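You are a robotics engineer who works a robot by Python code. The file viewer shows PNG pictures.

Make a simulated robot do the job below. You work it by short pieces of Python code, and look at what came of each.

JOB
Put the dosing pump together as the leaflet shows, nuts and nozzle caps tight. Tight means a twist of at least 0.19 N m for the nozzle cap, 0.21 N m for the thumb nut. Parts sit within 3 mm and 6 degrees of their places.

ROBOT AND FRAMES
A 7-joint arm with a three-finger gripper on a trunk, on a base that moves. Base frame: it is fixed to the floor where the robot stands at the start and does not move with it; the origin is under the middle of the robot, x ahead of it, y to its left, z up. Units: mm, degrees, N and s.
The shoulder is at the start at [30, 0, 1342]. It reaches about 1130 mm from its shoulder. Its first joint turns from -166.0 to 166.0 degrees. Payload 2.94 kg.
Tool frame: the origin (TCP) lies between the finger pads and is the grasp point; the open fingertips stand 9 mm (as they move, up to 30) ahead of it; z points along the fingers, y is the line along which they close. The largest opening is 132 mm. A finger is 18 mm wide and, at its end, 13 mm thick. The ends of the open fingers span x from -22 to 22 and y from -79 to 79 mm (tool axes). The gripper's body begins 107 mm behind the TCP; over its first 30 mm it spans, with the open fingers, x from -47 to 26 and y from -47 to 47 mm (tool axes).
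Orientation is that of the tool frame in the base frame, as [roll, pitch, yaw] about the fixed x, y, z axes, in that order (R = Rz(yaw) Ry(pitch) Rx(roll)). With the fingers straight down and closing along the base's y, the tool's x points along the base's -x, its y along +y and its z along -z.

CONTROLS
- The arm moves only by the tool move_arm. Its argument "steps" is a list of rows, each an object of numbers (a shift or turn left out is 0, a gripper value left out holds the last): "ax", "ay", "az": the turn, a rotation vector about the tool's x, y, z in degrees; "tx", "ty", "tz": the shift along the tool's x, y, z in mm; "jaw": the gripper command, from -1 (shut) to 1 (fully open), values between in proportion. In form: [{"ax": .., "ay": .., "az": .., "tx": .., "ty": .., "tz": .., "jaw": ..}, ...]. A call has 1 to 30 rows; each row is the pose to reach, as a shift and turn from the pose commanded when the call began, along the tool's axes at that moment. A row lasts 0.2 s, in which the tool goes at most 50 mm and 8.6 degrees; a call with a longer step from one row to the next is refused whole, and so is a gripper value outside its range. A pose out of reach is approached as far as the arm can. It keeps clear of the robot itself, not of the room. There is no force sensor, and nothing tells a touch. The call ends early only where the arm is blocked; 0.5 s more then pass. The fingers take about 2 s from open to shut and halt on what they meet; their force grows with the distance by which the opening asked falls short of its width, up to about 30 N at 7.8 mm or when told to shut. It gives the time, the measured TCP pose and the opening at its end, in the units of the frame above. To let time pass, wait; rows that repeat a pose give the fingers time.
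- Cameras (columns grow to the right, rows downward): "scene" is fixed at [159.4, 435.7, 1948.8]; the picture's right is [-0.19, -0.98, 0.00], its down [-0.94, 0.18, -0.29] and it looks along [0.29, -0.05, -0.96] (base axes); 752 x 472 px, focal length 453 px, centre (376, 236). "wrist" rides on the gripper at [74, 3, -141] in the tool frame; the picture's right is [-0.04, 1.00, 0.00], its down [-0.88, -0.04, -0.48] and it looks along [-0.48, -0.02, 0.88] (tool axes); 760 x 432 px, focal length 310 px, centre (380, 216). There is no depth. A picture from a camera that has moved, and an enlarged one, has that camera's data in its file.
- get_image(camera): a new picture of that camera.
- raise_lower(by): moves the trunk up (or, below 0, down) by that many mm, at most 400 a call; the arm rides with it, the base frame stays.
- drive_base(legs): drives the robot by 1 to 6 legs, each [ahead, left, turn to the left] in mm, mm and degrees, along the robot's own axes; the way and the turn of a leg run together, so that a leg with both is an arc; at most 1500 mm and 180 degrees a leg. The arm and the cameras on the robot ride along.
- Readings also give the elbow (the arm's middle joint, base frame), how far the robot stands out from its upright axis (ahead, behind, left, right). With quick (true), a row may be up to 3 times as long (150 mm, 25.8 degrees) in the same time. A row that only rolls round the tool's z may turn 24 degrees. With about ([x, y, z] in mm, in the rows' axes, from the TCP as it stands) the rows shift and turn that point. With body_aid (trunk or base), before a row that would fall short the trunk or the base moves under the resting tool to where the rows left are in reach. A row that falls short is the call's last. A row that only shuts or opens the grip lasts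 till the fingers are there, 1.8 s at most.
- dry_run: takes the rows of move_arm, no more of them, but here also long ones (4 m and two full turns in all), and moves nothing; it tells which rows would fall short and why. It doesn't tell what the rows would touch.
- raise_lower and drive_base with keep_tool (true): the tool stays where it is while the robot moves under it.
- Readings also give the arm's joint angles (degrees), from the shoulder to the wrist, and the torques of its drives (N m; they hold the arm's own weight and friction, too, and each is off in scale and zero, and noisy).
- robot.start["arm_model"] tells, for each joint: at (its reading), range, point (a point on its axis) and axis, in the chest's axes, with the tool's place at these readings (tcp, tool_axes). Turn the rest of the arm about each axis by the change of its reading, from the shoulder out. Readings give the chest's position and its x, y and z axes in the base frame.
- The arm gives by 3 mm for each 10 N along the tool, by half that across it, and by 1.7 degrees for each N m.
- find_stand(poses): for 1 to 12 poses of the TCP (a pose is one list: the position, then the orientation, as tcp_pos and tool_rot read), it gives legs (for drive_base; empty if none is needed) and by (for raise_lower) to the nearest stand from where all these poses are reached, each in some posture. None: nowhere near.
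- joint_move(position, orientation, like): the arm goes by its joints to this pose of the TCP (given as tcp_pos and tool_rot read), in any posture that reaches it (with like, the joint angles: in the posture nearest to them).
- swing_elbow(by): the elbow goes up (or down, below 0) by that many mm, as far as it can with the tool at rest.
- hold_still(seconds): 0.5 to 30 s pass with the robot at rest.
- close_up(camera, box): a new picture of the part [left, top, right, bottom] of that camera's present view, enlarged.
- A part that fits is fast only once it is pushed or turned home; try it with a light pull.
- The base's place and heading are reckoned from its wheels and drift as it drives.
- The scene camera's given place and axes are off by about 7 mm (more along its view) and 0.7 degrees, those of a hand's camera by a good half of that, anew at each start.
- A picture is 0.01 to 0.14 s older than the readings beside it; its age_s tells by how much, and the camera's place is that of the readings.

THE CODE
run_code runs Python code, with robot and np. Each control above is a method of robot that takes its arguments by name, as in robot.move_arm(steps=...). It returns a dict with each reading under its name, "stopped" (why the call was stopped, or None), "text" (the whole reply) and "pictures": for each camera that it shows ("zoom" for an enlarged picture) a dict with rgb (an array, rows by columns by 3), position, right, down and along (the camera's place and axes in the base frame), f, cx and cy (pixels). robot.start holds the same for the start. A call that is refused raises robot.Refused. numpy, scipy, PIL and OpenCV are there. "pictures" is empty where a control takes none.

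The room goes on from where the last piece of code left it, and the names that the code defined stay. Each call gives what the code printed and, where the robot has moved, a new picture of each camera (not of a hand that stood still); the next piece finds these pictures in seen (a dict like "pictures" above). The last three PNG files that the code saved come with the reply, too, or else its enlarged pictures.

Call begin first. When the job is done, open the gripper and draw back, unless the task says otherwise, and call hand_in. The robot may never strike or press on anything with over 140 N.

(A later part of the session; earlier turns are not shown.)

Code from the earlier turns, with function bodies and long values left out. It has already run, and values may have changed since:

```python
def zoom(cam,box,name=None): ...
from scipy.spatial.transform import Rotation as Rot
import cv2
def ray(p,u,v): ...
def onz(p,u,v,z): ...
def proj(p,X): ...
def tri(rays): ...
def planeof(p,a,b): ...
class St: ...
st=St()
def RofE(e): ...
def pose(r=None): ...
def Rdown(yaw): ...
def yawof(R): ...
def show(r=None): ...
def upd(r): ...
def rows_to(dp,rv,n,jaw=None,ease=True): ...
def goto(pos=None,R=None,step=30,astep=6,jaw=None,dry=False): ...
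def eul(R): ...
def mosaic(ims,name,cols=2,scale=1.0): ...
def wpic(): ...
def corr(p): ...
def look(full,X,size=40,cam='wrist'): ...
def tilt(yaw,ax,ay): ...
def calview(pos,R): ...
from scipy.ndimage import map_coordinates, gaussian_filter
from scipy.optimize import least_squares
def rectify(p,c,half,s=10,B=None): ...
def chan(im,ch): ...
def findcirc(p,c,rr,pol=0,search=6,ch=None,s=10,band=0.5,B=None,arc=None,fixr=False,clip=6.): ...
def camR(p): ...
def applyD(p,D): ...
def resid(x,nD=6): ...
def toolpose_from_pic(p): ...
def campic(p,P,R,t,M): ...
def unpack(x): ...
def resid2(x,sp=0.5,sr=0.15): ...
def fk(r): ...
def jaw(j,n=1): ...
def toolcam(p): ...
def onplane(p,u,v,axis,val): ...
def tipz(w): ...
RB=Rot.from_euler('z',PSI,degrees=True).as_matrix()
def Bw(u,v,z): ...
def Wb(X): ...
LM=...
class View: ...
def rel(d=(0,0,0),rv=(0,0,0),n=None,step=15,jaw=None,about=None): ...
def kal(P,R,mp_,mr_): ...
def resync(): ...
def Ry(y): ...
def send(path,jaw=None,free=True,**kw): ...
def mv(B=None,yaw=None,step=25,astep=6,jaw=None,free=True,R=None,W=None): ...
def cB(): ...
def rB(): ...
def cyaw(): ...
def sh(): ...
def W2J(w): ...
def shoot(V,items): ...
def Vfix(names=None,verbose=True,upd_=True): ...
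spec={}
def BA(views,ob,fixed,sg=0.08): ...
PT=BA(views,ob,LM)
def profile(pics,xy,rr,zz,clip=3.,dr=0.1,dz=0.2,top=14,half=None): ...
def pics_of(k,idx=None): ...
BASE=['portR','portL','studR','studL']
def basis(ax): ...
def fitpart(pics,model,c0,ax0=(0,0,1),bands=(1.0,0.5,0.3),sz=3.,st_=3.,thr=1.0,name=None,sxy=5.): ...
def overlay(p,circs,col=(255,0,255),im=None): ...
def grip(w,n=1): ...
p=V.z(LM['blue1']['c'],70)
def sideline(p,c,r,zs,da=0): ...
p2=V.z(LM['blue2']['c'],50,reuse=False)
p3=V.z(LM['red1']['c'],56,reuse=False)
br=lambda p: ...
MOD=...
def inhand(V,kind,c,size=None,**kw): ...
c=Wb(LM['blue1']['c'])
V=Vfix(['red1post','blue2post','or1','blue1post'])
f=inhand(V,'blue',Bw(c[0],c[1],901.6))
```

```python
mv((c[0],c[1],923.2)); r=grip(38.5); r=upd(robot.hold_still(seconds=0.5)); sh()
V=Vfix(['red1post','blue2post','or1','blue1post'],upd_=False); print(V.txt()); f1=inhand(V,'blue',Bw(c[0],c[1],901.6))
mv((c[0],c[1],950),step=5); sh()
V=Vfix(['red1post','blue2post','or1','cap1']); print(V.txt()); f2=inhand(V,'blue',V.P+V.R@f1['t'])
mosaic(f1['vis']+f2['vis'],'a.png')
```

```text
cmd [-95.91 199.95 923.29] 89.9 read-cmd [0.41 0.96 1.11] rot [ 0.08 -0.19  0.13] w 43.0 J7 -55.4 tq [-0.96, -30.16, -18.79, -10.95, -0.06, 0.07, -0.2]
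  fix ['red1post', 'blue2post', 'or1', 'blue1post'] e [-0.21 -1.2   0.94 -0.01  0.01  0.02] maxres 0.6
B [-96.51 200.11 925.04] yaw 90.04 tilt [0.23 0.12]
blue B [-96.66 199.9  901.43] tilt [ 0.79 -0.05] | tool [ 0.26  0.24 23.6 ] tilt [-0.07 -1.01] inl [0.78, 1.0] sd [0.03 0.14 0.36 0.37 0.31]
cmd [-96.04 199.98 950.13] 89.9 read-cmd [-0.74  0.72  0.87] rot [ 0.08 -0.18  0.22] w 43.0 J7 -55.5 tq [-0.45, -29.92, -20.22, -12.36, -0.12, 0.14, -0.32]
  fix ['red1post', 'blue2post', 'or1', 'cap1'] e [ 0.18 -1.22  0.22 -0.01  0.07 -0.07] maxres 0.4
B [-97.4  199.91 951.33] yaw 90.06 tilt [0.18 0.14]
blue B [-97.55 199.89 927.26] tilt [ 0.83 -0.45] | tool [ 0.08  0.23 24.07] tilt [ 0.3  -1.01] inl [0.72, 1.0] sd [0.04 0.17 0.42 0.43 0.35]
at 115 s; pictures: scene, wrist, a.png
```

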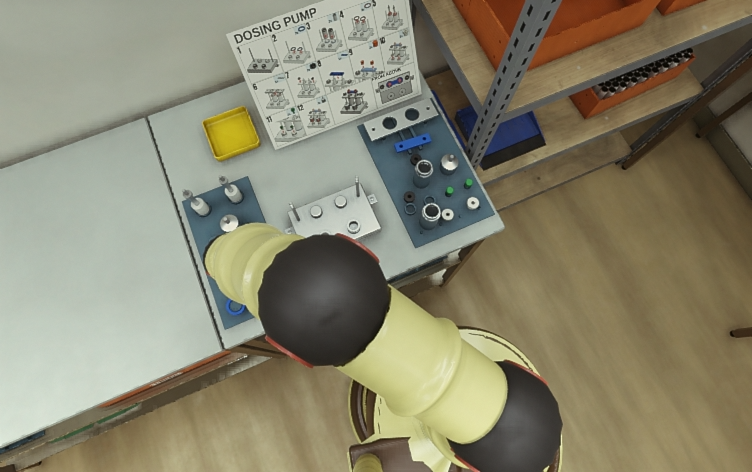

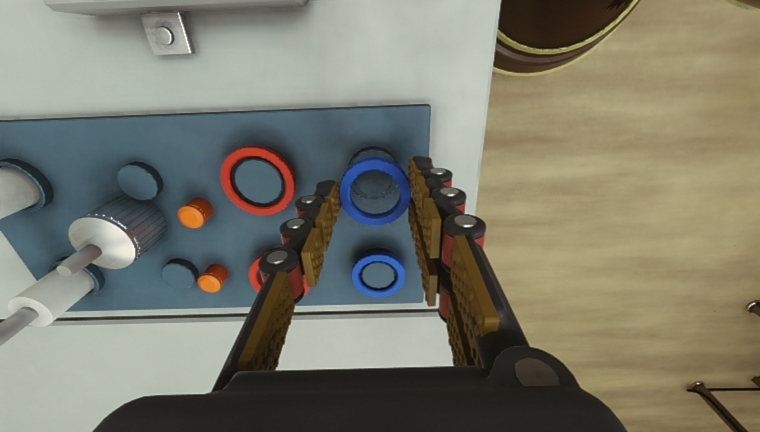

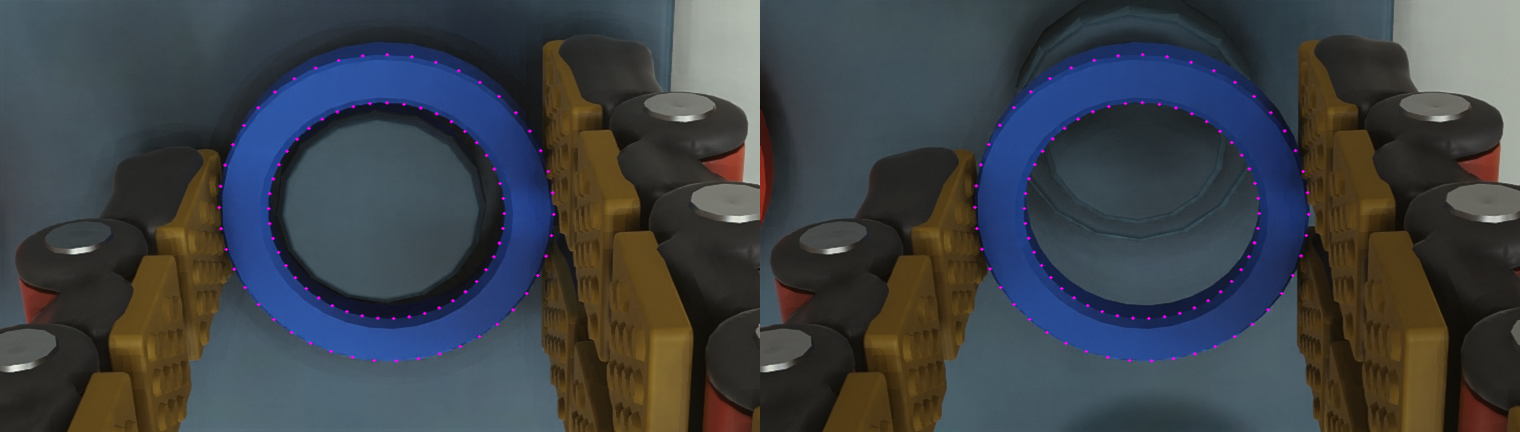

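```python
st.bias=np.array([0,-0.2,0.8])
for k,vv in(('spR',-32),('spL',32)):
    print(k,profile(pics_of(k),Bw(36,vv,0),(11,16),(920,927),top=6,dr=0.05,dz=0.1))
    f=fitpart(pics_of(k),[dict(r=15,dz=-2.2,arc=[(90,270)]),dict(r=15,dz=-13.3,arc=[(-70,70)]),dict(r=12.9,dz=0,arc=[(60,300)])],Bw(36,vv,924.5),bands=(0.5,0.3),st_=0.05)
    print(Wb(f['c']),f['inl'],f['sd']); mosaic(f['vis'],'b.png')
_send=send
def send(path,jaw=None,free=True,**kw):
    st.vp+=0.05
    return _send(path,jaw,free,**kw)
hand=(f1['t']+f2['t'])/2
mv((c[0],c[1],1080)); mv((36,32,1080),90); mv((36,32,972)); V=Vfix(BASE); print(V.txt()); sh()
f=inhand(V,'blue',V.P+V.R@hand)
p=V.z(Bw(36,32,930),75,False); mosaic([overlay(p,[(Bw(36,32,922.3),15),(Bw(36,32,911.2),15)])]+f['vis'],'a.png')
```

```text
spR [(926.9, 15.9, 0.42), (925.5, 12.3, 2.19), (924.8, 13.1, 2.48), (923.6, 12.9, 2.58), (922.2, 15.0, 2.17), (920.0, 14.4, 0.91)]
[ 35.98 -31.95 924.18] [0.73, 0.57, 0.41, 0.97, 0.68, 0.11] [0.06 0.03 0.2  0.05 0.05]
spL [(926.9, 13.0, 1.8), (925.5, 12.3, 2.15), (924.9, 13.1, 2.42), (923.5, 12.9, 2.4), (922.2, 15.0, 1.58), (920.6, 15.2, 1.17)]
[ 36.02  32.04 923.93] [0.52, 1.0, 0.49, 0.8, 1.0, 0.06] [0.05 0.03 0.19 0.05 0.05]
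  miss studR None
  fix ['portR', 'portL', 'studL'] e [ 0.02 -1.05 -0.69  0.04  0.12  0.04] maxres 0.5
B [ 36.06  31.12 971.96] yaw 90.04 tilt [-0.04 -0.11]
cmd [ 36.27  31.4  972.08] 90.0 read-cmd [0.66 0.31 0.32] rot [-0.1 -0.1  0. ] w 43.0 J7 -78.7 tq [-1.0, -34.63, -21.31, -13.09, -0.26, 0.18, -0.16]
blue B [ 35.82  31.27 947.04] tilt [ 0.9  -0.76] | tool [-0.2   0.22 24.92] tilt [ 0.87 -0.87] inl [0.78, 0.77] sd [0.04 0.14 0.35 0.41 0.35]
at 120 s; pictures: scene, wrist, b.png, a.png
```

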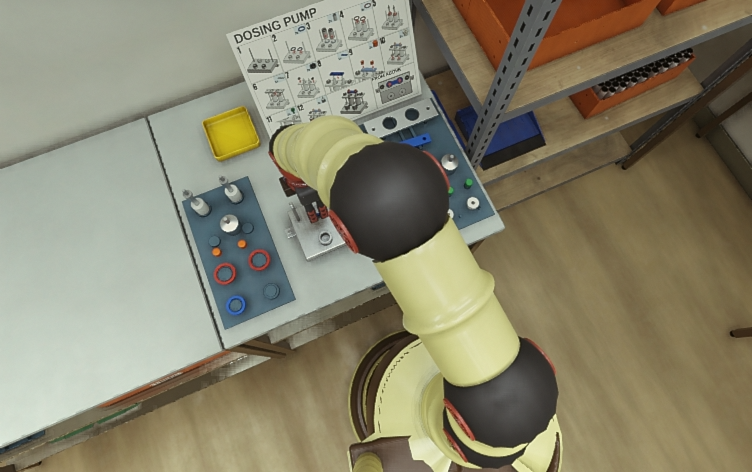

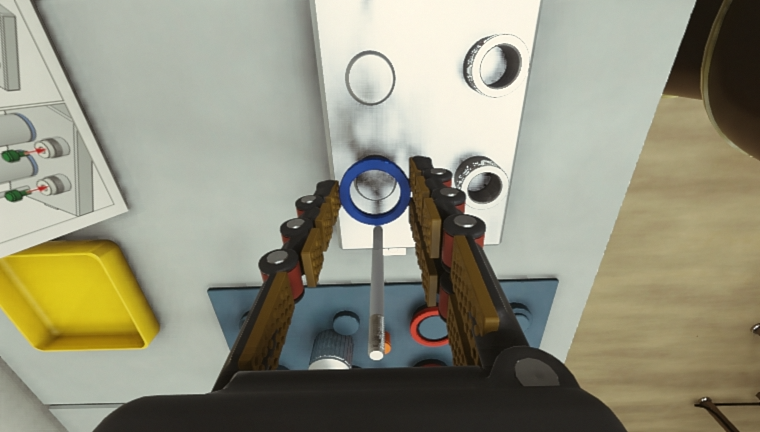

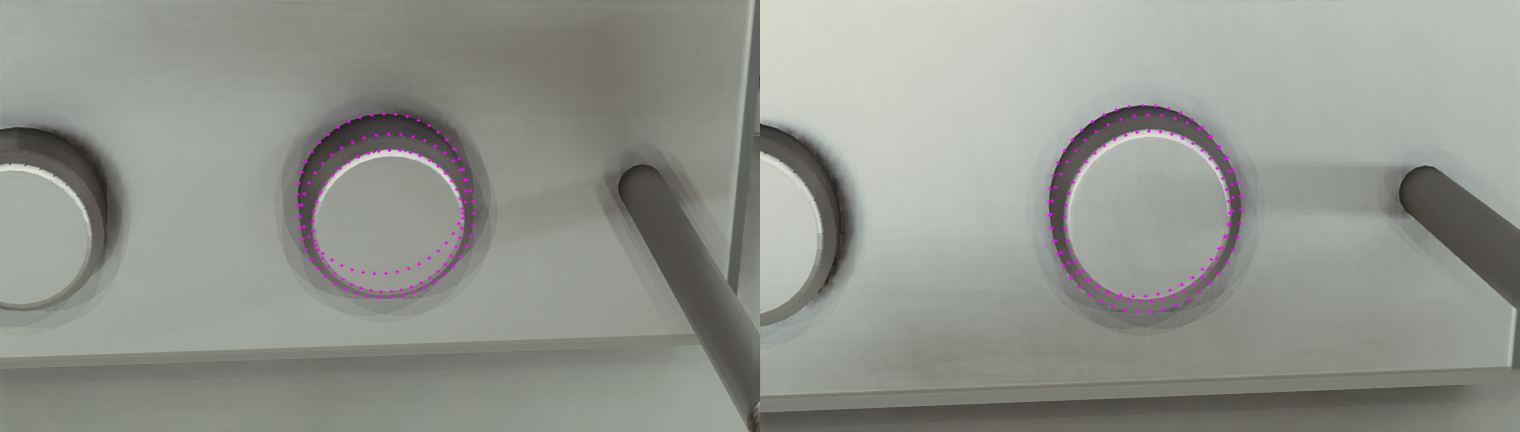

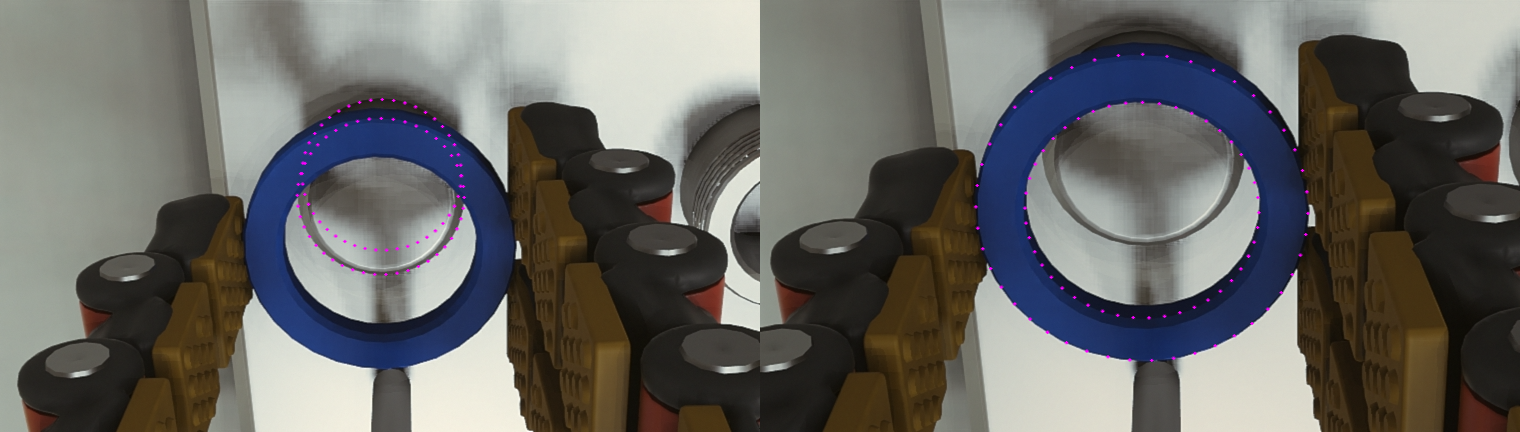

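```python
def put(B,hand,names=BASE,step=6,upd_=True,verbose=False,free=None):
    """bring the held part's reference point to B (pump frame), by pure translation"""
    mv(W=Bw(*B)-st.cR@hand,step=step,free=upd_ if free is None else free); cmd=st.cP.copy()
    V=Vfix(names,verbose=verbose,upd_=upd_); X=Wb(V.P+V.R@hand)
    print('part',X,'err',X-np.array(B),'tilt',np.round(np.degrees(RB.T@V.R[:,2])[:2],2),'n',V.used,'w',st.r['gripper_width'],'tq',st.r['joint torques'])
    return V
V=put((36,32,938),hand); V=put((36,32,933.5),hand)
V=put((36,32,926),hand,step=2,upd_=False); f=inhand(V,'blue',V.P+V.R@hand)
mosaic(f['vis'],'a.png')
```

```text
part [ 38.21  33.33 938.44] err [2.21 1.33 0.44] tilt [ 0.11 -0.21] n ['portR', 'portL'] w 43.0 tq [-0.39, -35.3, -21.15, -12.76, -0.18, 0.0, -0.22]
part [ 37.13  32.41 934.53] err [1.13 0.41 1.03] tilt [-0.03 -0.2 ] n ['portR', 'portL'] w 43.0 tq [-0.68, -35.77, -20.79, -12.56, -0.13, -0.02, -0.26]
part [ 36.18  31.84 924.47] err [ 0.18 -0.16 -1.53] tilt [ 0.   -0.22] n ['portR', 'portL'] w 43.0 tq [-0.66, -35.9, -21.59, -12.65, -0.16, 0.05, -0.19]
blue B [ 36.19  32.01 923.87] tilt [ 0.98 -0.12] | tool [-0.01  0.22 24.44] tilt [ 0.34 -0.98] inl [0.82, 0.94] sd [0.04 0.13 0.33 0.37 0.33]
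at 123 s; pictures: scene, wrist, a.png
```

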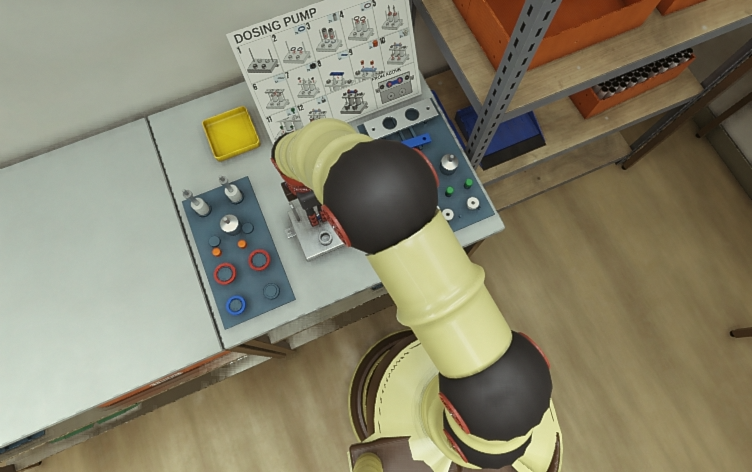

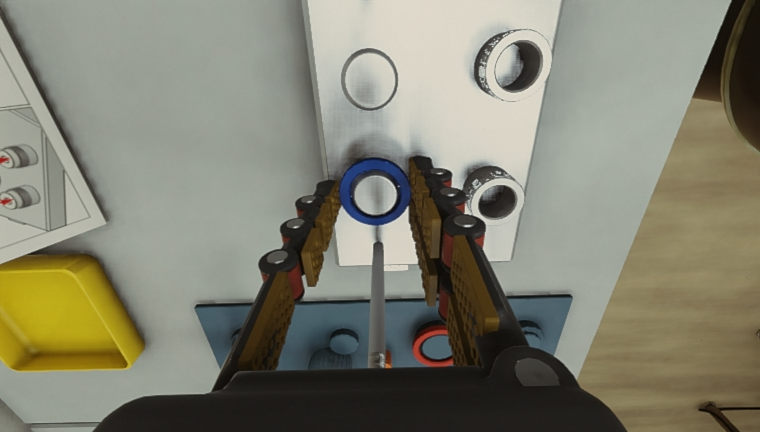

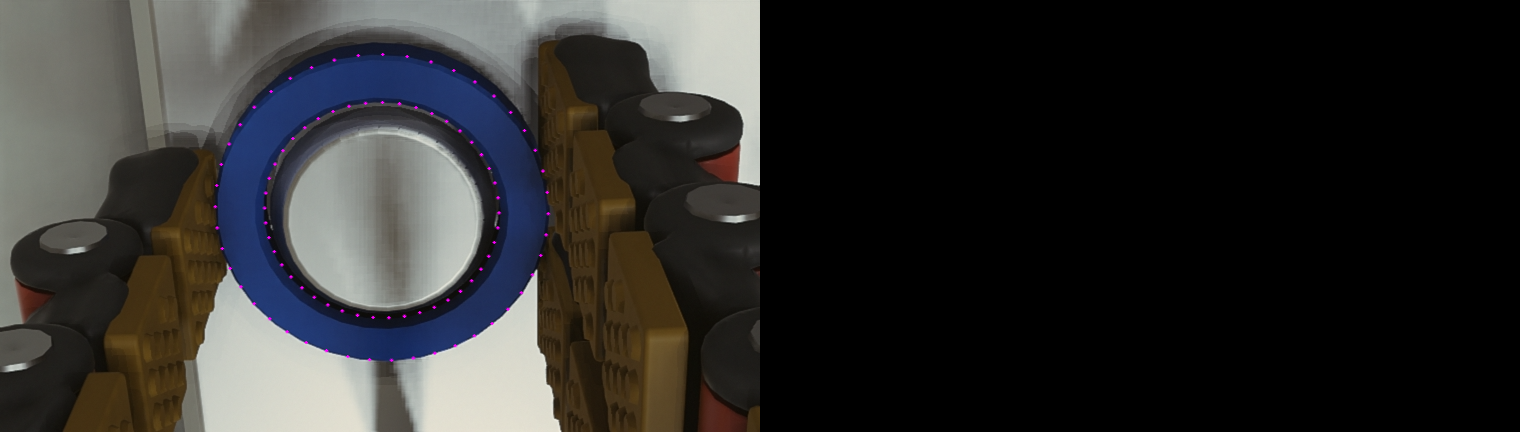

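```python
V=put((36,32,919),hand,step=2,upd_=False)
grip(54); sh()
mv(cB()+[0,0,35],step=8); V=Vfix(BASE); f=inhand(V,'blue',Bw(36,32,917))
mosaic(f['vis'],'a.png',1)
```

```text
part [ 35.99  31.43 920.64] err [-0.01 -0.57  1.64] tilt [0.01 0.  ] n ['portR', 'portL'] w 43.0 tq [1.11, -33.3, -20.53, -12.39, -0.74, 0.18, -0.23]
cmd [ 36.23  32.23 942.84] 90.1 read-cmd [-1.19 -0.7   1.26] rot [0.14 0.11 0.08] w 54.1 J7 -79.1 tq [-0.97, -35.26, -21.75, -13.01, -0.26, 0.17, -0.18]
  miss studR None
  fix ['portR', 'portL', 'studL'] e [ 0.4  -0.53  0.47  0.02 -0.01 -0.04] maxres 0.7
blue B [ 36.05  32.11 915.92] tilt [ 0.24 -0.42] | tool [-1.45 -1.66 61.64] tilt [ 0.37 -0.21] inl [0.97, 0.23] sd [0.04 0.12 0.35 0.41 0.39]
at 126 s; pictures: scene, wrist, a.png
```

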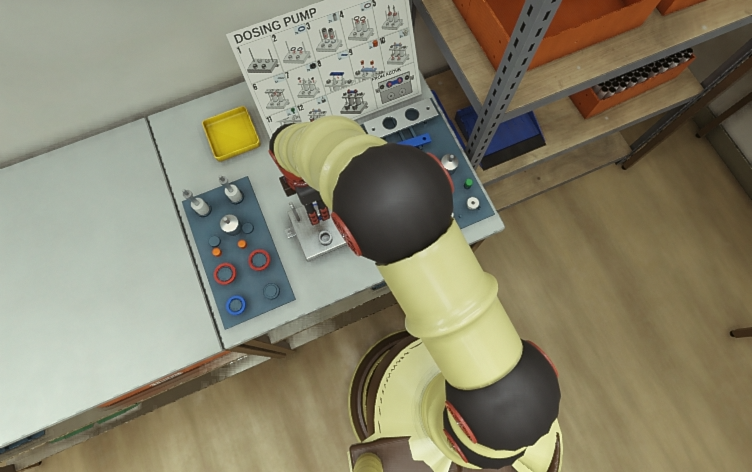

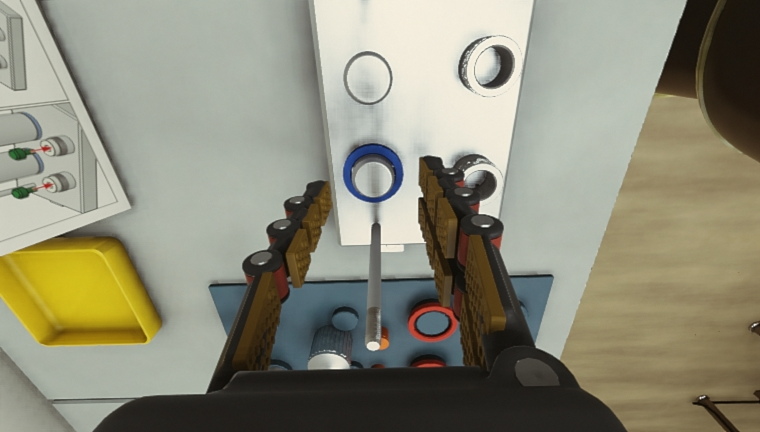

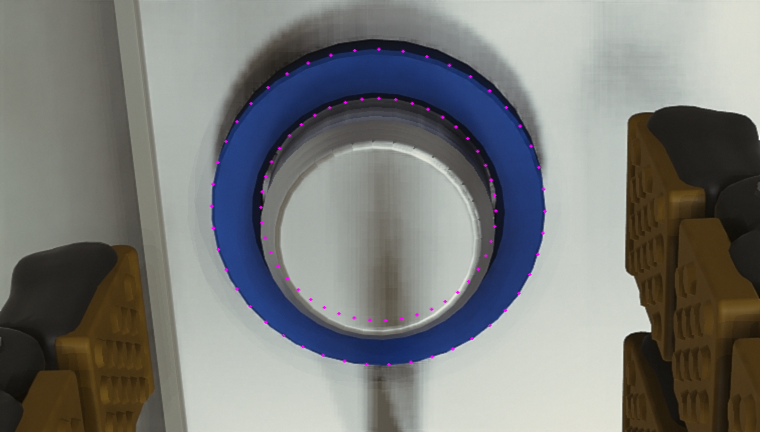

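```python
del LM['blue1']
def test(n,N):
    out=[]
    for i in range(N):
        upd(robot.move_arm(steps=[{'tz':0.}]*n)); V=View().fix(['portR','studL']); out.append(Wb(V.P)-cB())
    out=np.array(out); d=out-out.mean(0)
    print(n,'mean',out.mean(0),'sd',d.std(0),'step sd',np.diff(out,axis=0).std(0),'rho',(d[1:]*d[:-1]).mean(0)/d.var(0)); print(out.T)
test(1,22); test(6,14)
mosaic([V.full],'a.png',1,0.3)
```

```text
1 mean [-0.65 -0.74  0.34] sd [0.01 0.01 0.02] step sd [0.01 0.02 0.01] rho [-0.45 -0.73  0.49]
[[-0.63 -0.68 -0.65 -0.65 -0.65 -0.64 -0.65 -0.65 -0.65 -0.66 -0.65 -0.65 -0.65 -0.66 -0.64 -0.65 -0.65 -0.65 -0.65 -0.65 -0.65 -0.65]
 [-0.75 -0.72 -0.74 -0.74 -0.75 -0.73 -0.75 -0.73 -0.75 -0.73 -0.75 -0.73 -0.75 -0.73 -0.75 -0.73 -0.75 -0.73 -0.75 -0.73 -0.74 -0.75]
 [ 0.41  0.39  0.34  0.34  0.34  0.34  0.34  0.33  0.34  0.33  0.34  0.33  0.33  0.33  0.34  0.33  0.33  0.33  0.34  0.33  0.33  0.34]]
6 mean [-0.65 -0.74  0.33] sd [0.   0.01 0.  ] step sd [0.   0.01 0.  ] rho [-0.15 -0.1  -0.16]
[[-0.65 -0.66 -0.65 -0.65 -0.65 -0.65 -0.65 -0.65 -0.65 -0.65 -0.65 -0.65 -0.65 -0.65]
 [-0.75 -0.74 -0.73 -0.75 -0.75 -0.73 -0.73 -0.75 -0.75 -0.73 -0.74 -0.75 -0.74 -0.73]
 [ 0.33  0.33  0.33  0.34  0.34  0.33  0.33  0.34  0.34  0.33  0.34  0.33  0.33  0.33]]
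at 151 s; pictures: scene, wrist, a.png
```

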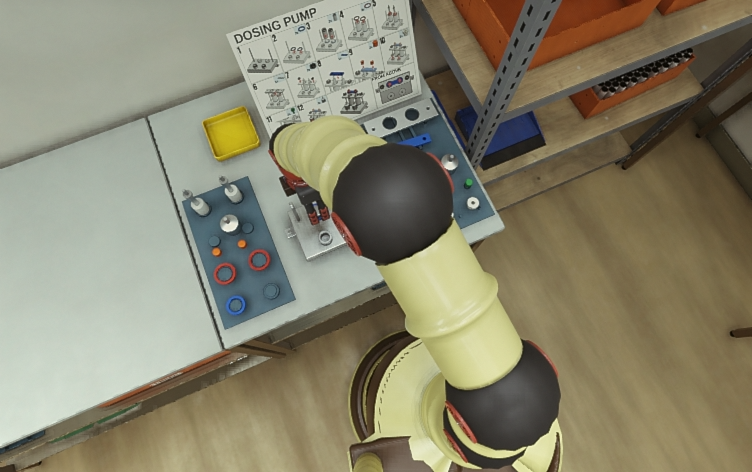

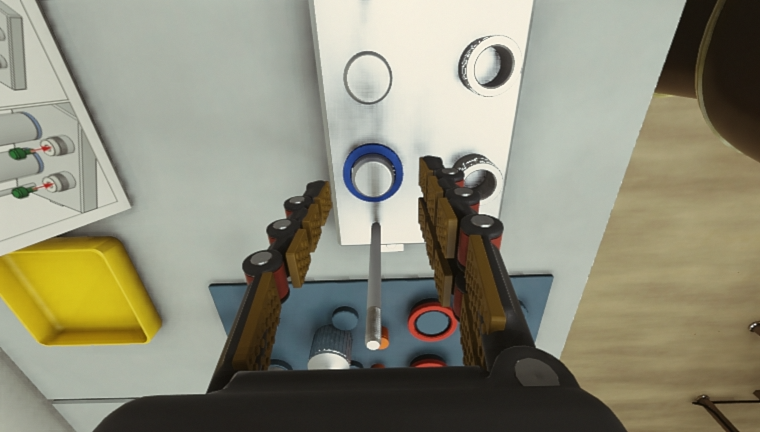

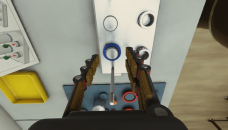

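```python
def test(n,dz,N):
    out=[]
    for i in range(N):
        s=dz*(-1 if i%2==0 else 1)
        send([(st.cP+st.cR[:,2]*s*(k+1)/n,st.cR) for k in range(n)],free=False); V=View().fix(['portR','studL']); out.append(Wb(V.P)-cB())
    out=np.array(out); d=out-out.mean(0)
    print(n,dz,'mean',out.mean(0),'sd',d.std(0),'step sd',np.diff(out,axis=0).std(0),'rho',(d[1:]*d[:-1]).mean(0)/d.var(0)); print(out.T)
test(1,0.2,12); test(1,6,16); test(6,6,12); test(1,20,10)
mosaic([V.full],'a.png',1,0.3)
```

```text
1 0.2 mean [-0.1  -0.54  0.41] sd [0.3  0.12 0.29] step sd [0.23 0.17 0.32] rho [ 0.6  -0.08  0.37]
[[-0.65 -0.36  0.27  0.17  0.17  0.17  0.18  0.12 -0.1  -0.33 -0.43 -0.4 ]
 [-0.75 -0.45 -0.62 -0.59 -0.59 -0.55 -0.37 -0.41 -0.4  -0.72 -0.5  -0.52]
 [ 0.13  0.66  0.52  0.77  0.55  0.49 -0.24  0.05  0.22  0.45  0.54  0.72]]
1 6 mean [ 0.37 -0.1   0.27] sd [0.58 0.38 0.82] step sd [0.64 0.49 0.65] rho [0.31 0.19 0.61]
[[-0.66 -0.18  0.11  0.9   1.06  1.35  0.22 -0.48  0.63  0.35  0.03 -0.37  0.77  0.91  0.41  0.93]
 [-0.28  0.11 -0.03 -0.58  0.05  0.33  0.06  0.62  0.01  0.19 -0.41 -0.98 -0.26  0.12 -0.49 -0.07]
 [ 1.58  1.23  0.15  0.26 -0.53 -0.31 -0.47 -0.6  -1.01 -0.24 -0.37  0.71  0.03  1.36  1.16  1.4 ]]
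6 6 mean [ 0.33 -0.18  0.86] sd [0.45 0.36 0.84] step sd [0.55 0.63 1.39] rho [ 0.32 -0.56 -0.28]
[[ 0.54  1.12  0.73  0.68  0.49  0.08  0.17 -0.37  0.23  0.56 -0.54  0.26]
 [-0.65  0.11 -0.9   0.04 -0.27  0.04 -0.21  0.26  0.02 -0.46  0.29 -0.44]
 [ 0.93  2.46  0.27  0.66 -0.17  0.82 -0.21  1.18  1.02  2.33 -0.09  1.15]]
1 20 mean [ 0.03 -0.37  1.2 ] sd [0.78 0.41 0.79] step sd [1.07 0.55 0.82] rho [ 0.05 -0.06  0.07]
[[-1.09 -0.5  -0.46  1.66 -0.01  1.09  0.36 -0.54 -0.36  0.12]
 [-0.34 -1.13 -0.27  0.09 -0.58 -0.55 -0.67 -0.35 -0.4   0.47]
 [ 2.24  1.67  1.36  1.16  1.6   1.95  0.55  0.9   1.28 -0.73]]
at 190 s; pictures: scene, wrist, a.png
```

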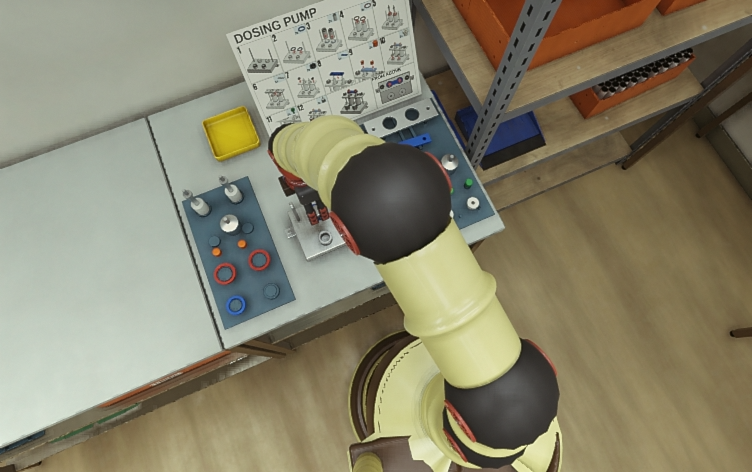

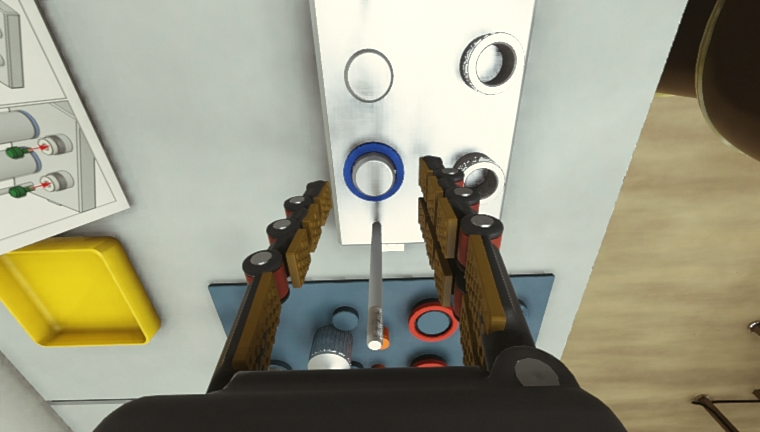

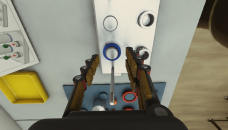

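```python
def send(path,jaw=None,free=True,**kw):
    st.vp+=0.02
    return _send(path,jaw,free,**kw)
def Vfix(names=None,verbose=False,upd_=True):
    V=View().fix(names,verbose=verbose)
    if upd_ and len(V.obs)>=2: kal(V.P,V.R,0.42,0.005 if len(V.obs)>2 else 0.02)
    return V
def put(B,hand,names=BASE,step=10,upd_=True,verbose=False):
    mv(W=Bw(*B)-st.cR@hand,step=step,free=False)
    V=Vfix(names,verbose=verbose,upd_=upd_); X=Wb(V.P+V.R@hand); V.err=X-np.array(B)
    if upd_ and len(V.obs)<2: kal(V.P,V.R,0.7,0.03)
    print('at',X,'err',V.err,'tilt',np.round(np.degrees(RB.T@V.R[:,2])[:2],2),'n',len(V.used),'w',st.r['gripper_width'],'tq',st.r['joint torques'])
    return V
def hover(B,hand,names=BASE,tol=0.5,tolz=1.2,minit=3,maxit=8):
    for i in range(maxit):
        V=put(np.array(B,float)+[0,0,0.3*(i%2)],hand,names)
        if i+1>=minit and np.hypot(*V.err[:2])<tol and abs(V.err[2])<tolz: break
    return V
Z0=np.zeros(3); SAFE=1080
def travel(u,v,yaw,z=None):
    z=z or SAFE; b=cB()
    if b[2]<z-3: mv((b[0],b[1],z),step=20)
    mv((u,v,z),yaw)
travel(-96,285,90); grip(56); c=Wb(LM['blue2']['c']); L=['red1post','blue1post','or2','blue2post']
mv((c[0],c[1],965),90); V=put((c[0],c[1],945),Z0,L); V=hover((c[0],c[1],923.7),Z0,L,tol=0.8,tolz=0.7,minit=1)
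grip(38.5); sh()
V=Vfix(L,upd_=False); f1=inhand(V,'blue',Bw(c[0],c[1],901.6))
mv(cB()+[0,0,25],step=5); V=Vfix(L); f2=inhand(V,'blue',V.P+V.R@f1['t']); hand=(f1['t']+f2['t'])/2; del LM['blue2']
mosaic(f1['vis']+f2['vis'],'a.png')
```

```text
at [-96.78 285.96 944.71] err [-0.87  1.15 -0.29] tilt [ 0.12 -0.15] n 4 w 56.2 tq [-1.29, -34.62, -21.5, -12.78, -0.03, 0.07, -0.24]
at [-95.31 284.1  923.44] err [ 0.6  -0.71 -0.26] tilt [ 0.05 -0.11] n 4 w 56.2 tq [-1.12, -35.28, -20.71, -12.12, -0.2, -0.01, -0.19]
at [-95.66 284.56 924.39] err [ 0.25 -0.24  0.39] tilt [ 0.13 -0.08] n 4 w 56.2 tq [-0.97, -34.86, -21.39, -12.0, -0.17, 0.18, -0.17]
cmd [-95.83 284.73 924.12] 90.1 read-cmd [1.15 1.78 0.48] rot [-0.1  -0.11  0.08] w 43.0 J7 -47.8 tq [-0.86, -35.39, -21.11, -12.38, -0.1, 0.13, -0.21]
blue B [-95.69 285.16 902.45] tilt [-2.75 -0.11] | tool [-0.57  0.45 21.44] tilt [0.28 2.75] inl [0.8, 1.0] sd [0.03 0.14 0.34 0.36 0.31]
blue B [-96.23 284.92 928.16] tilt [-2.87 -0.08] | tool [-0.59  0.45 21.53] tilt [0.23 2.82] inl [0.71, 1.0] sd [0.04 0.17 0.41 0.41 0.35]
at 204 s; pictures: scene, wrist, a.png
```

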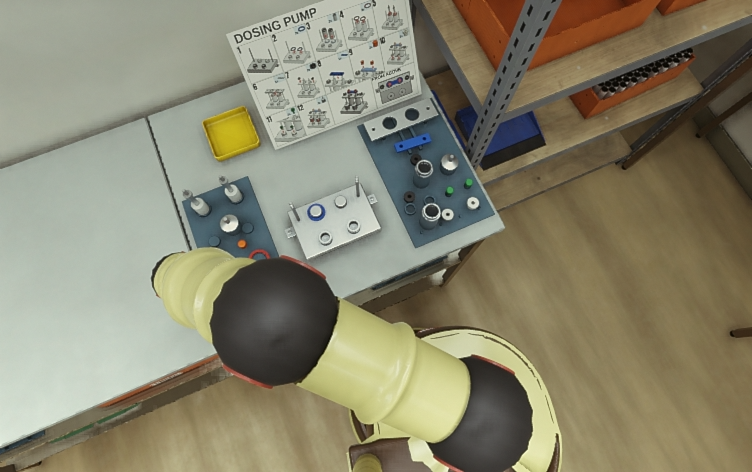

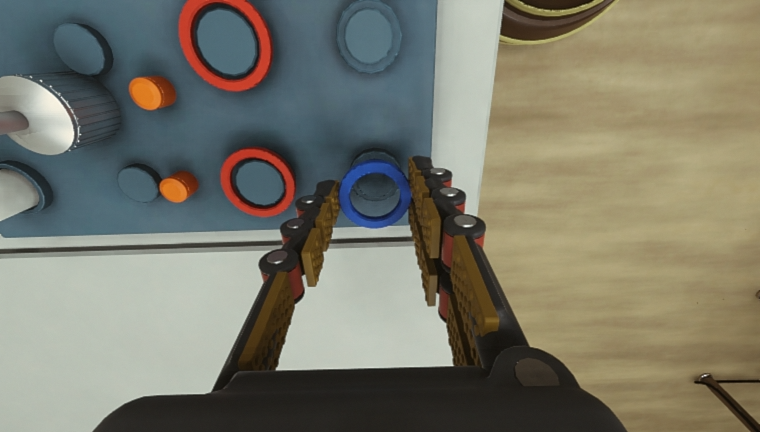

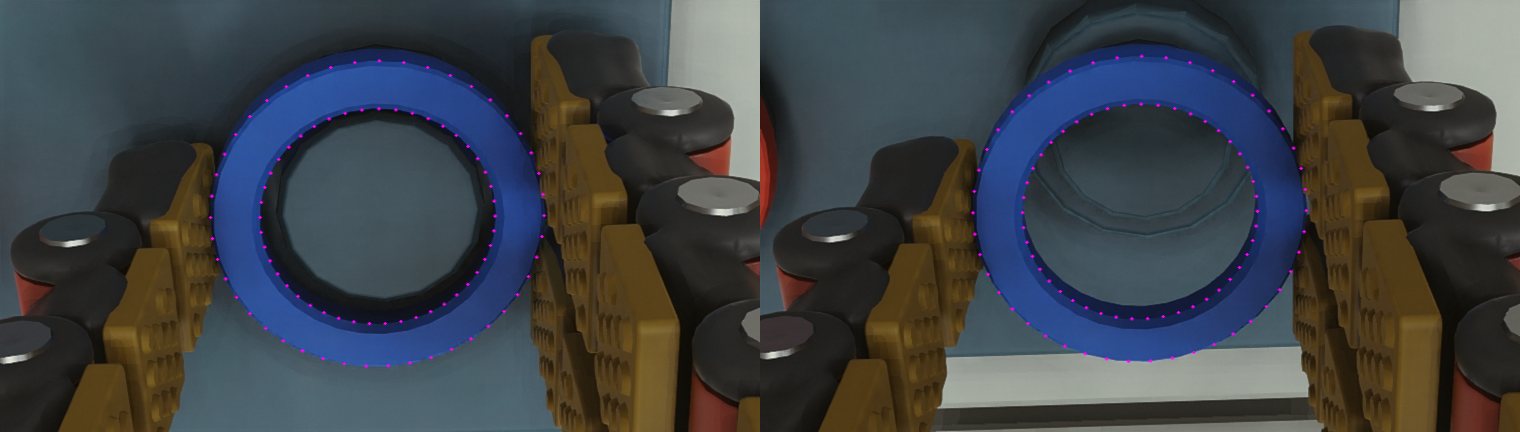

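```python
hand=hand+np.array([0,0.15,0])
travel(36,-32,90); mv((36,-32,975),90)
V=hover((36,-32,934),hand)
V=put((36,-32,926),hand,upd_=False); f=inhand(V,'blue',V.P+V.R@hand)
mosaic(f['vis'],'a.png',1)
```

```text
at [ 35.47 -32.51 935.77] err [-0.53 -0.51  1.77] tilt [ 0.12 -0.09] n 1 w 43.0 tq [-1.02, -33.87, -20.75, -12.51, -0.17, -0.01, -0.17]
at [ 35.07 -32.18 935.37] err [-0.93 -0.18  1.07] tilt [ 0.08 -0.24] n 1 w 43.0 tq [-0.76, -33.83, -21.42, -12.97, -0.14, 0.14, -0.18]
at [ 35.15 -32.08 935.02] err [-0.85 -0.08  1.02] tilt [ 0.1 -0.2] n 1 w 43.0 tq [-1.37, -34.5, -21.09, -13.14, -0.19, 0.03, -0.19]
at [ 35.29 -32.01 934.66] err [-0.71 -0.01  0.36] tilt [ 0.12 -0.2 ] n 1 w 43.0 tq [-0.74, -34.9, -21.17, -13.15, -0.17, 0.13, -0.17]
at [ 35.55 -32.09 934.21] err [-0.45 -0.09  0.21] tilt [ 0.03 -0.18] n 1 w 43.0 tq [-0.4, -34.88, -21.55, -13.17, -0.05, -0.01, -0.27]
at [ 36.3  -32.   925.78] err [ 0.3   0.   -0.22] tilt [ 0.06 -0.12] n 1 w 43.0 tq [-1.38, -34.75, -20.59, -12.31, -0.26, 0.08, -0.2]
blue B [ 36.42 -31.92 925.46] tilt [-2.71 -0.22] | tool [-0.66  0.47 21.8 ] tilt [0.34 2.65] inl [0.74, 0.49] sd [0.04 0.14 0.35 0.4  0.38]
at 213 s; pictures: scene, wrist, a.png
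```

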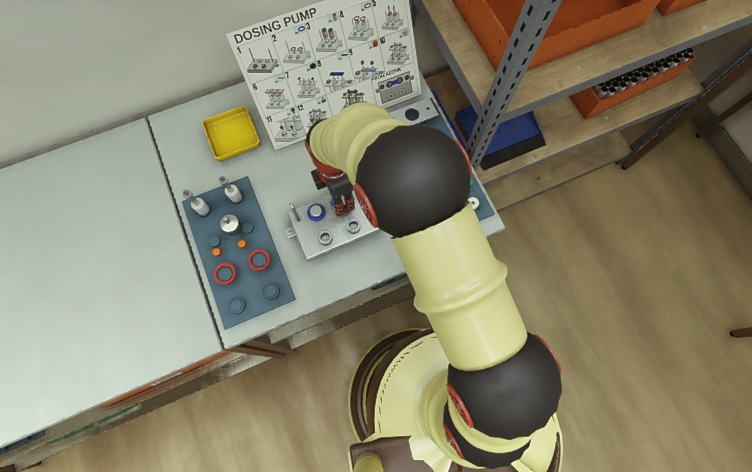

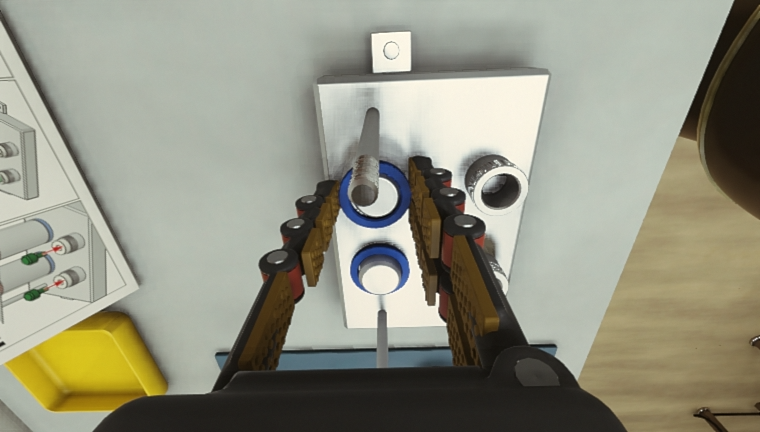

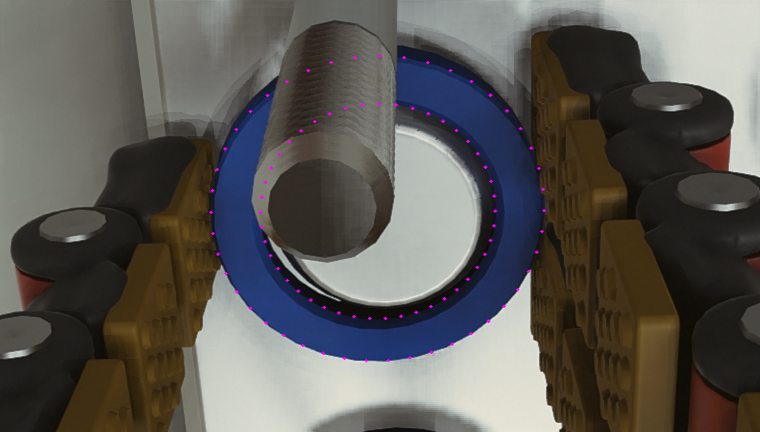

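```python
V=put((36,-32,921),hand,upd_=False)
grip(54); sh()
mv(cB()+[0,0,35],step=8); travel(36,0,0,1075); V=Vfix(BASE,True)
fa=inhand(V,'blue',Bw(36,32,917)); fb=inhand(V,'blue',Bw(36,-32,917))
mosaic(fa['vis']+fb['vis'],'a.png',2)
```

```text
at [ 36.17 -31.49 920.15] err [ 0.17  0.51 -0.85] tilt [ 0.02 -0.19] n 1 w 43.0 tq [-0.52, -35.3, -21.54, -12.95, -0.09, 0.04, -0.21]
cmd [ 36.57 -32.53 942.49] 90.1 read-cmd [ 1.83  1.1  -0.69] rot [ 0.12 -0.02  0.04] w 54.0 J7 -85.9 tq [-1.03, -35.35, -20.82, -12.09, -0.14, 0.01, -0.2]
  fix ['portR', 'portL', 'studR', 'studL'] e [-0.11 -0.36 -0.09  0.01 -0.03  0.11] maxres 0.7
blue B [ 36.13  31.96 915.92] tilt [-0.28 -0.06] | tool [ -0.06  31.14 158.45] tilt [0.46 0.31] inl [0.99, 0.0] sd [0.1  0.07 0.48 0.55 0.55]
blue B [ 36.47 -32.02 915.62] tilt [-0.19  0.06] | tool [ -0.56 -32.84 158.34] tilt [0.37 0.43] inl [0.95, 0] sd [0.12 0.04 0.48 0.55 0.51]
at 222 s; pictures: scene, wrist, a.png
```

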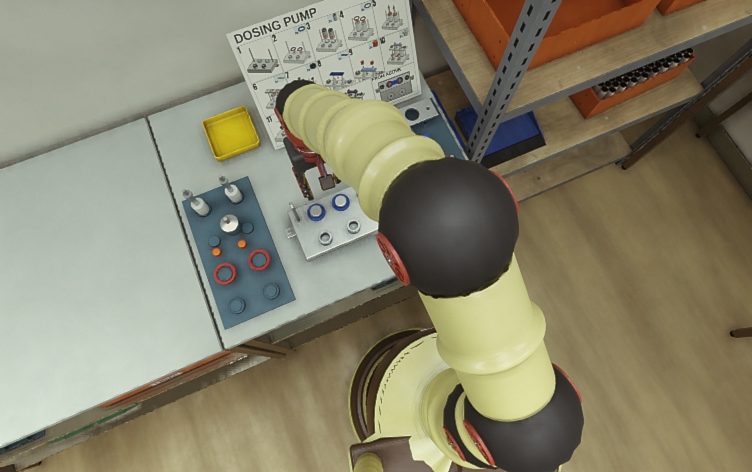

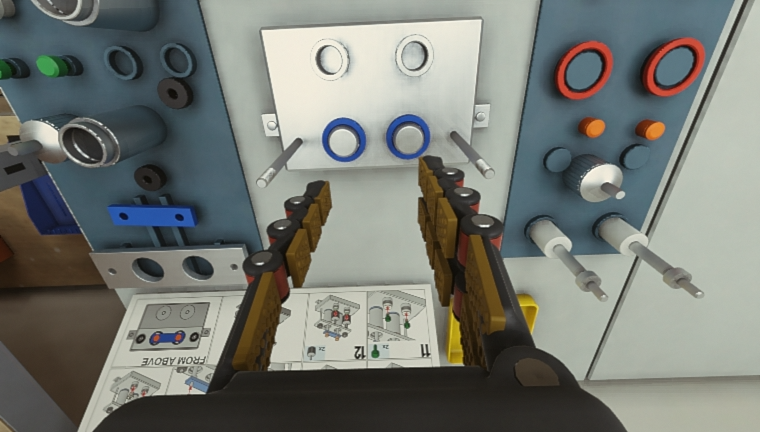

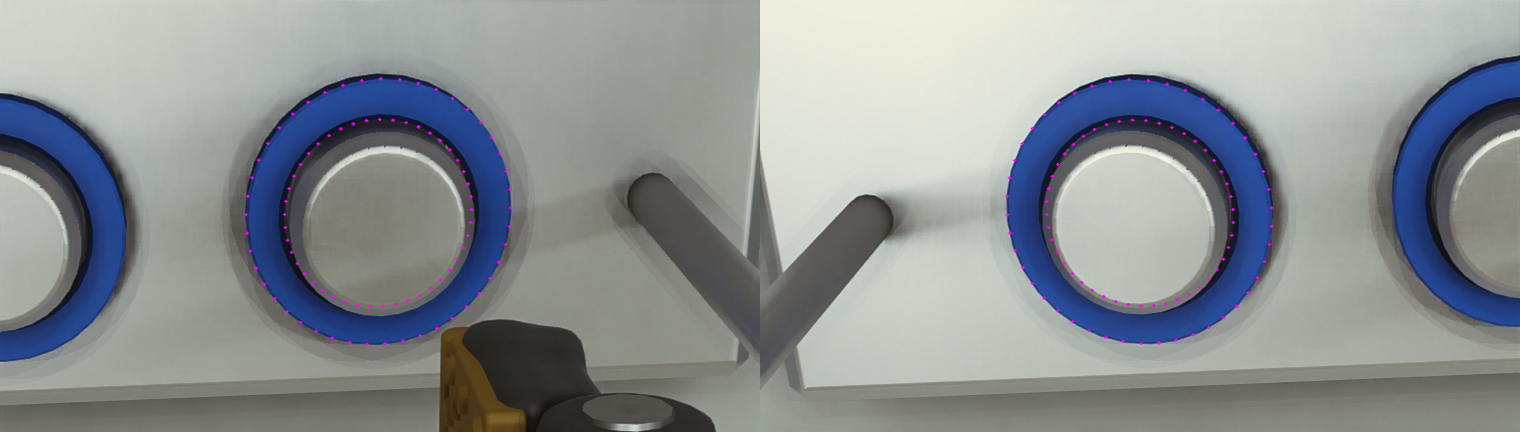

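```python
MOD['bar']=[dict(r=18.07,dz=0,pol=-1),dict(r=16.52,dz=0,pol=1),dict(r=21.4,dz=-80.4+0.3,pol=0,arc=[(-80,80)])]
c=Wb(LM['bar2']['c']); L=['nut1','gr1','nut2','yokeL','seat2','cap2']
travel(c[0],c[1],-90); grip(58); V=put((c[0],c[1],1015),Z0,L+['bar2'],verbose=True)
f=inhand(V,'bar',Bw(*c),thr=0.4); 
V=put((c[0],c[1],975),Z0,L+['bar2']); V=hover((c[0],c[1],948),Z0,L+['bar2'],tol=0.6,minit=1); f1=inhand(V,'bar',Bw(*c),thr=0.4)
mosaic(f['vis']+f1['vis'],'a.png',2)
```

```text
miss gr1 (np.float64(6.98), np.float64(0.16), np.float64(0.2))
  miss nut2 (np.float64(13.49), np.float64(0.33), np.float64(0.43))
  miss seat2 (np.float64(14.08), np.float64(0.36), np.float64(0.4))
  fix ['nut1', 'yokeL', 'cap2', 'bar2'] e [ 1.06  1.11 -0.29  0.02  0.05  0.03] maxres 0.4
at [  19.5  -242.26 1016.78] err [0.51 1.09 1.78] tilt [ 0.27 -0.04] n 4 w 58.0 tq [-1.33, -32.36, -21.41, -14.5, -0.19, -0.12, -0.17]
bar B [  19.09 -241.98  969.83] tilt [0.06 0.53] | tool [ 0.32 -0.63 46.95] tilt [0.48 0.34] inl [0.72, 0.28, 0.72] sd [0.04 0.09 0.21 0.05 0.06]
at [  18.36 -244.05  975.22] err [-0.63 -0.69  0.22] tilt [ 0.26 -0.07] n 3 w 58.0 tq [-0.92, -33.95, -21.79, -13.72, -0.09, -0.1, -0.27]
at [  18.66 -242.87  948.16] err [-0.33  0.49  0.16] tilt [ 0.21 -0.04] n 4 w 58.0 tq [-0.42, -36.17, -21.51, -12.85, -0.04, -0.09, -0.21]
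bar B [  18.62 -244.32  963.5 ] tilt [-0.1  -0.12] | tool [ -1.46   0.01 -15.34] tilt [-0.16  0.11] inl [0.33, 0.28, 0.74] sd [0.05 0.11 0.19 0.07 0.07]
at 231 s; pictures: scene, wrist, a.png
```

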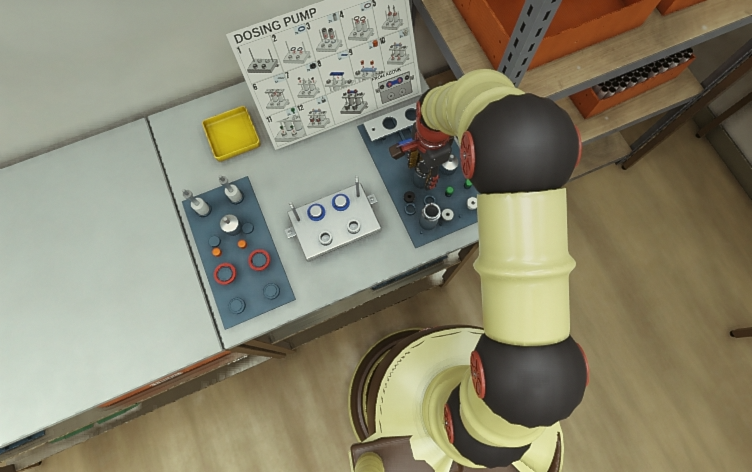

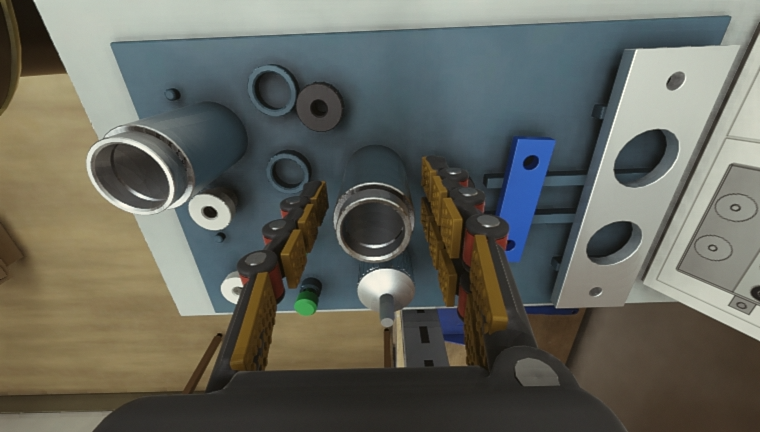

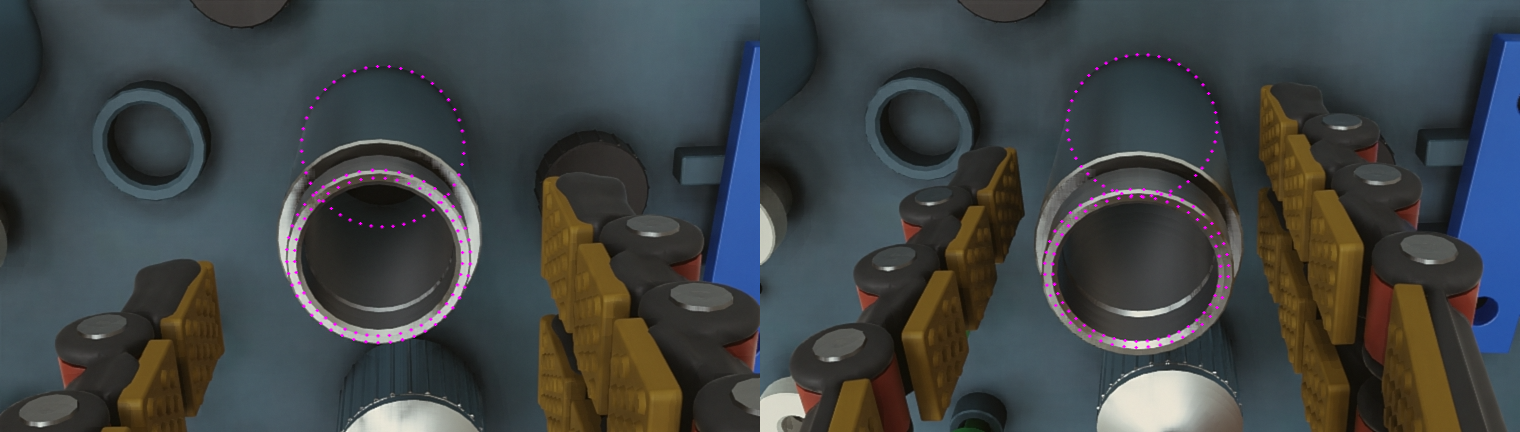

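```python
t0=V.R.T@(Bw(*c)-V.P); print(t0); f0=inhand(V,'bar',Bw(*c),thr=0.4,bands=(0.4,0.3),sz=0.4)
grip(35.5); sh()
V=Vfix(L,upd_=False); print(V.txt(),V.used)
def bar_in(V,t,sz=0.4):
    p=V.z(V.P+V.R@t-[0,0,30],85); g=findcirc(p,V.P+V.R@t,18.07,-1,search=1.5,band=0.3,fixr=True,clip=3); print('rim',V.R.T@(g['c']-V.P),g['inl'],g['score'])
    return inhand(V,'bar',g['c'],thr=0.4,bands=(0.4,0.3),sz=sz)
tz_=V.R.T@(Bw(*c)-V.P); f1=bar_in(V,np.r_[t0[0],0.2,tz_[2]])
mv(cB()+[0,0,15],step=5); mv(cB()+[0,0,150],step=20); del LM['bar2']; sh()
mv((36,-32,1115),-90); V=Vfix(BASE,True); f2=bar_in(V,f1['t'])
mosaic(f1['vis']+f2['vis'],'a.png',2)
```

```text
[ -0.5    0.4  -19.17]
bar B [  19.   -243.36  967.35] tilt [ 0.03 -0.15] | tool [ -0.51   0.41 -19.18] tilt [-0.19  0.24] inl [0.64, 0.48, 0.78] sd [0.03 0.09 0.13 0.06 0.06]
cmd [  18.86 -243.17  948.06] -89.9 read-cmd [-0.47 -0.48  0.44] rot [-0.06  0.02  0.02] w 41.1 J7 71.2 tq [-0.74, -36.41, -21.67, -12.98, -0.33, -0.02, -0.17]
B [  18.95 -242.93  948.2 ] yaw -89.86 tilt [ 0.21 -0.11] ['nut1', 'yokeL', 'seat2', 'cap2']
rim [ -0.6    0.01 -19.13] 0.7083333333333334 0.5062776868581237
bar B [  18.9  -243.45  967.35] tilt [ 0.02 -0.11] | tool [ -0.56   0.02 -19.15] tilt [-0.23  0.23] inl [0.63, 0.54, 0.89] sd [0.03 0.08 0.12 0.05 0.05]
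cmd [  19.57 -244.43 1111.5 ] -89.9 read-cmd [ 0.38 -0.51 -0.7 ] rot [0.03 0.1  0.02] w 41.1 J7 71.2 tq [-0.93, -34.25, -23.74, -17.94, -0.19, -0.13, -0.15]
  miss studR (np.float64(3.08), np.float64(0.04), np.float64(0.17))
  miss studL None
  fix ['portR', 'portL'] e [ 0.12  0.33 -0.48  0.06 -0.02  0.  ] maxres 0.7
rim [ -0.43  -0.07 -19.15] 0.7166666666666667 0.8414026082150691
bar B [  35.09  -32.3  1135.61] tilt [ 0.34 -0.35] | tool [ -0.62  -0.04 -18.95] tilt [-0.1   0.19] inl [0.72, 0.64, 0.8] sd [0.03 0.09 0.12 0.07 0.05]
at 238 s; pictures: scene, wrist, a.png
```

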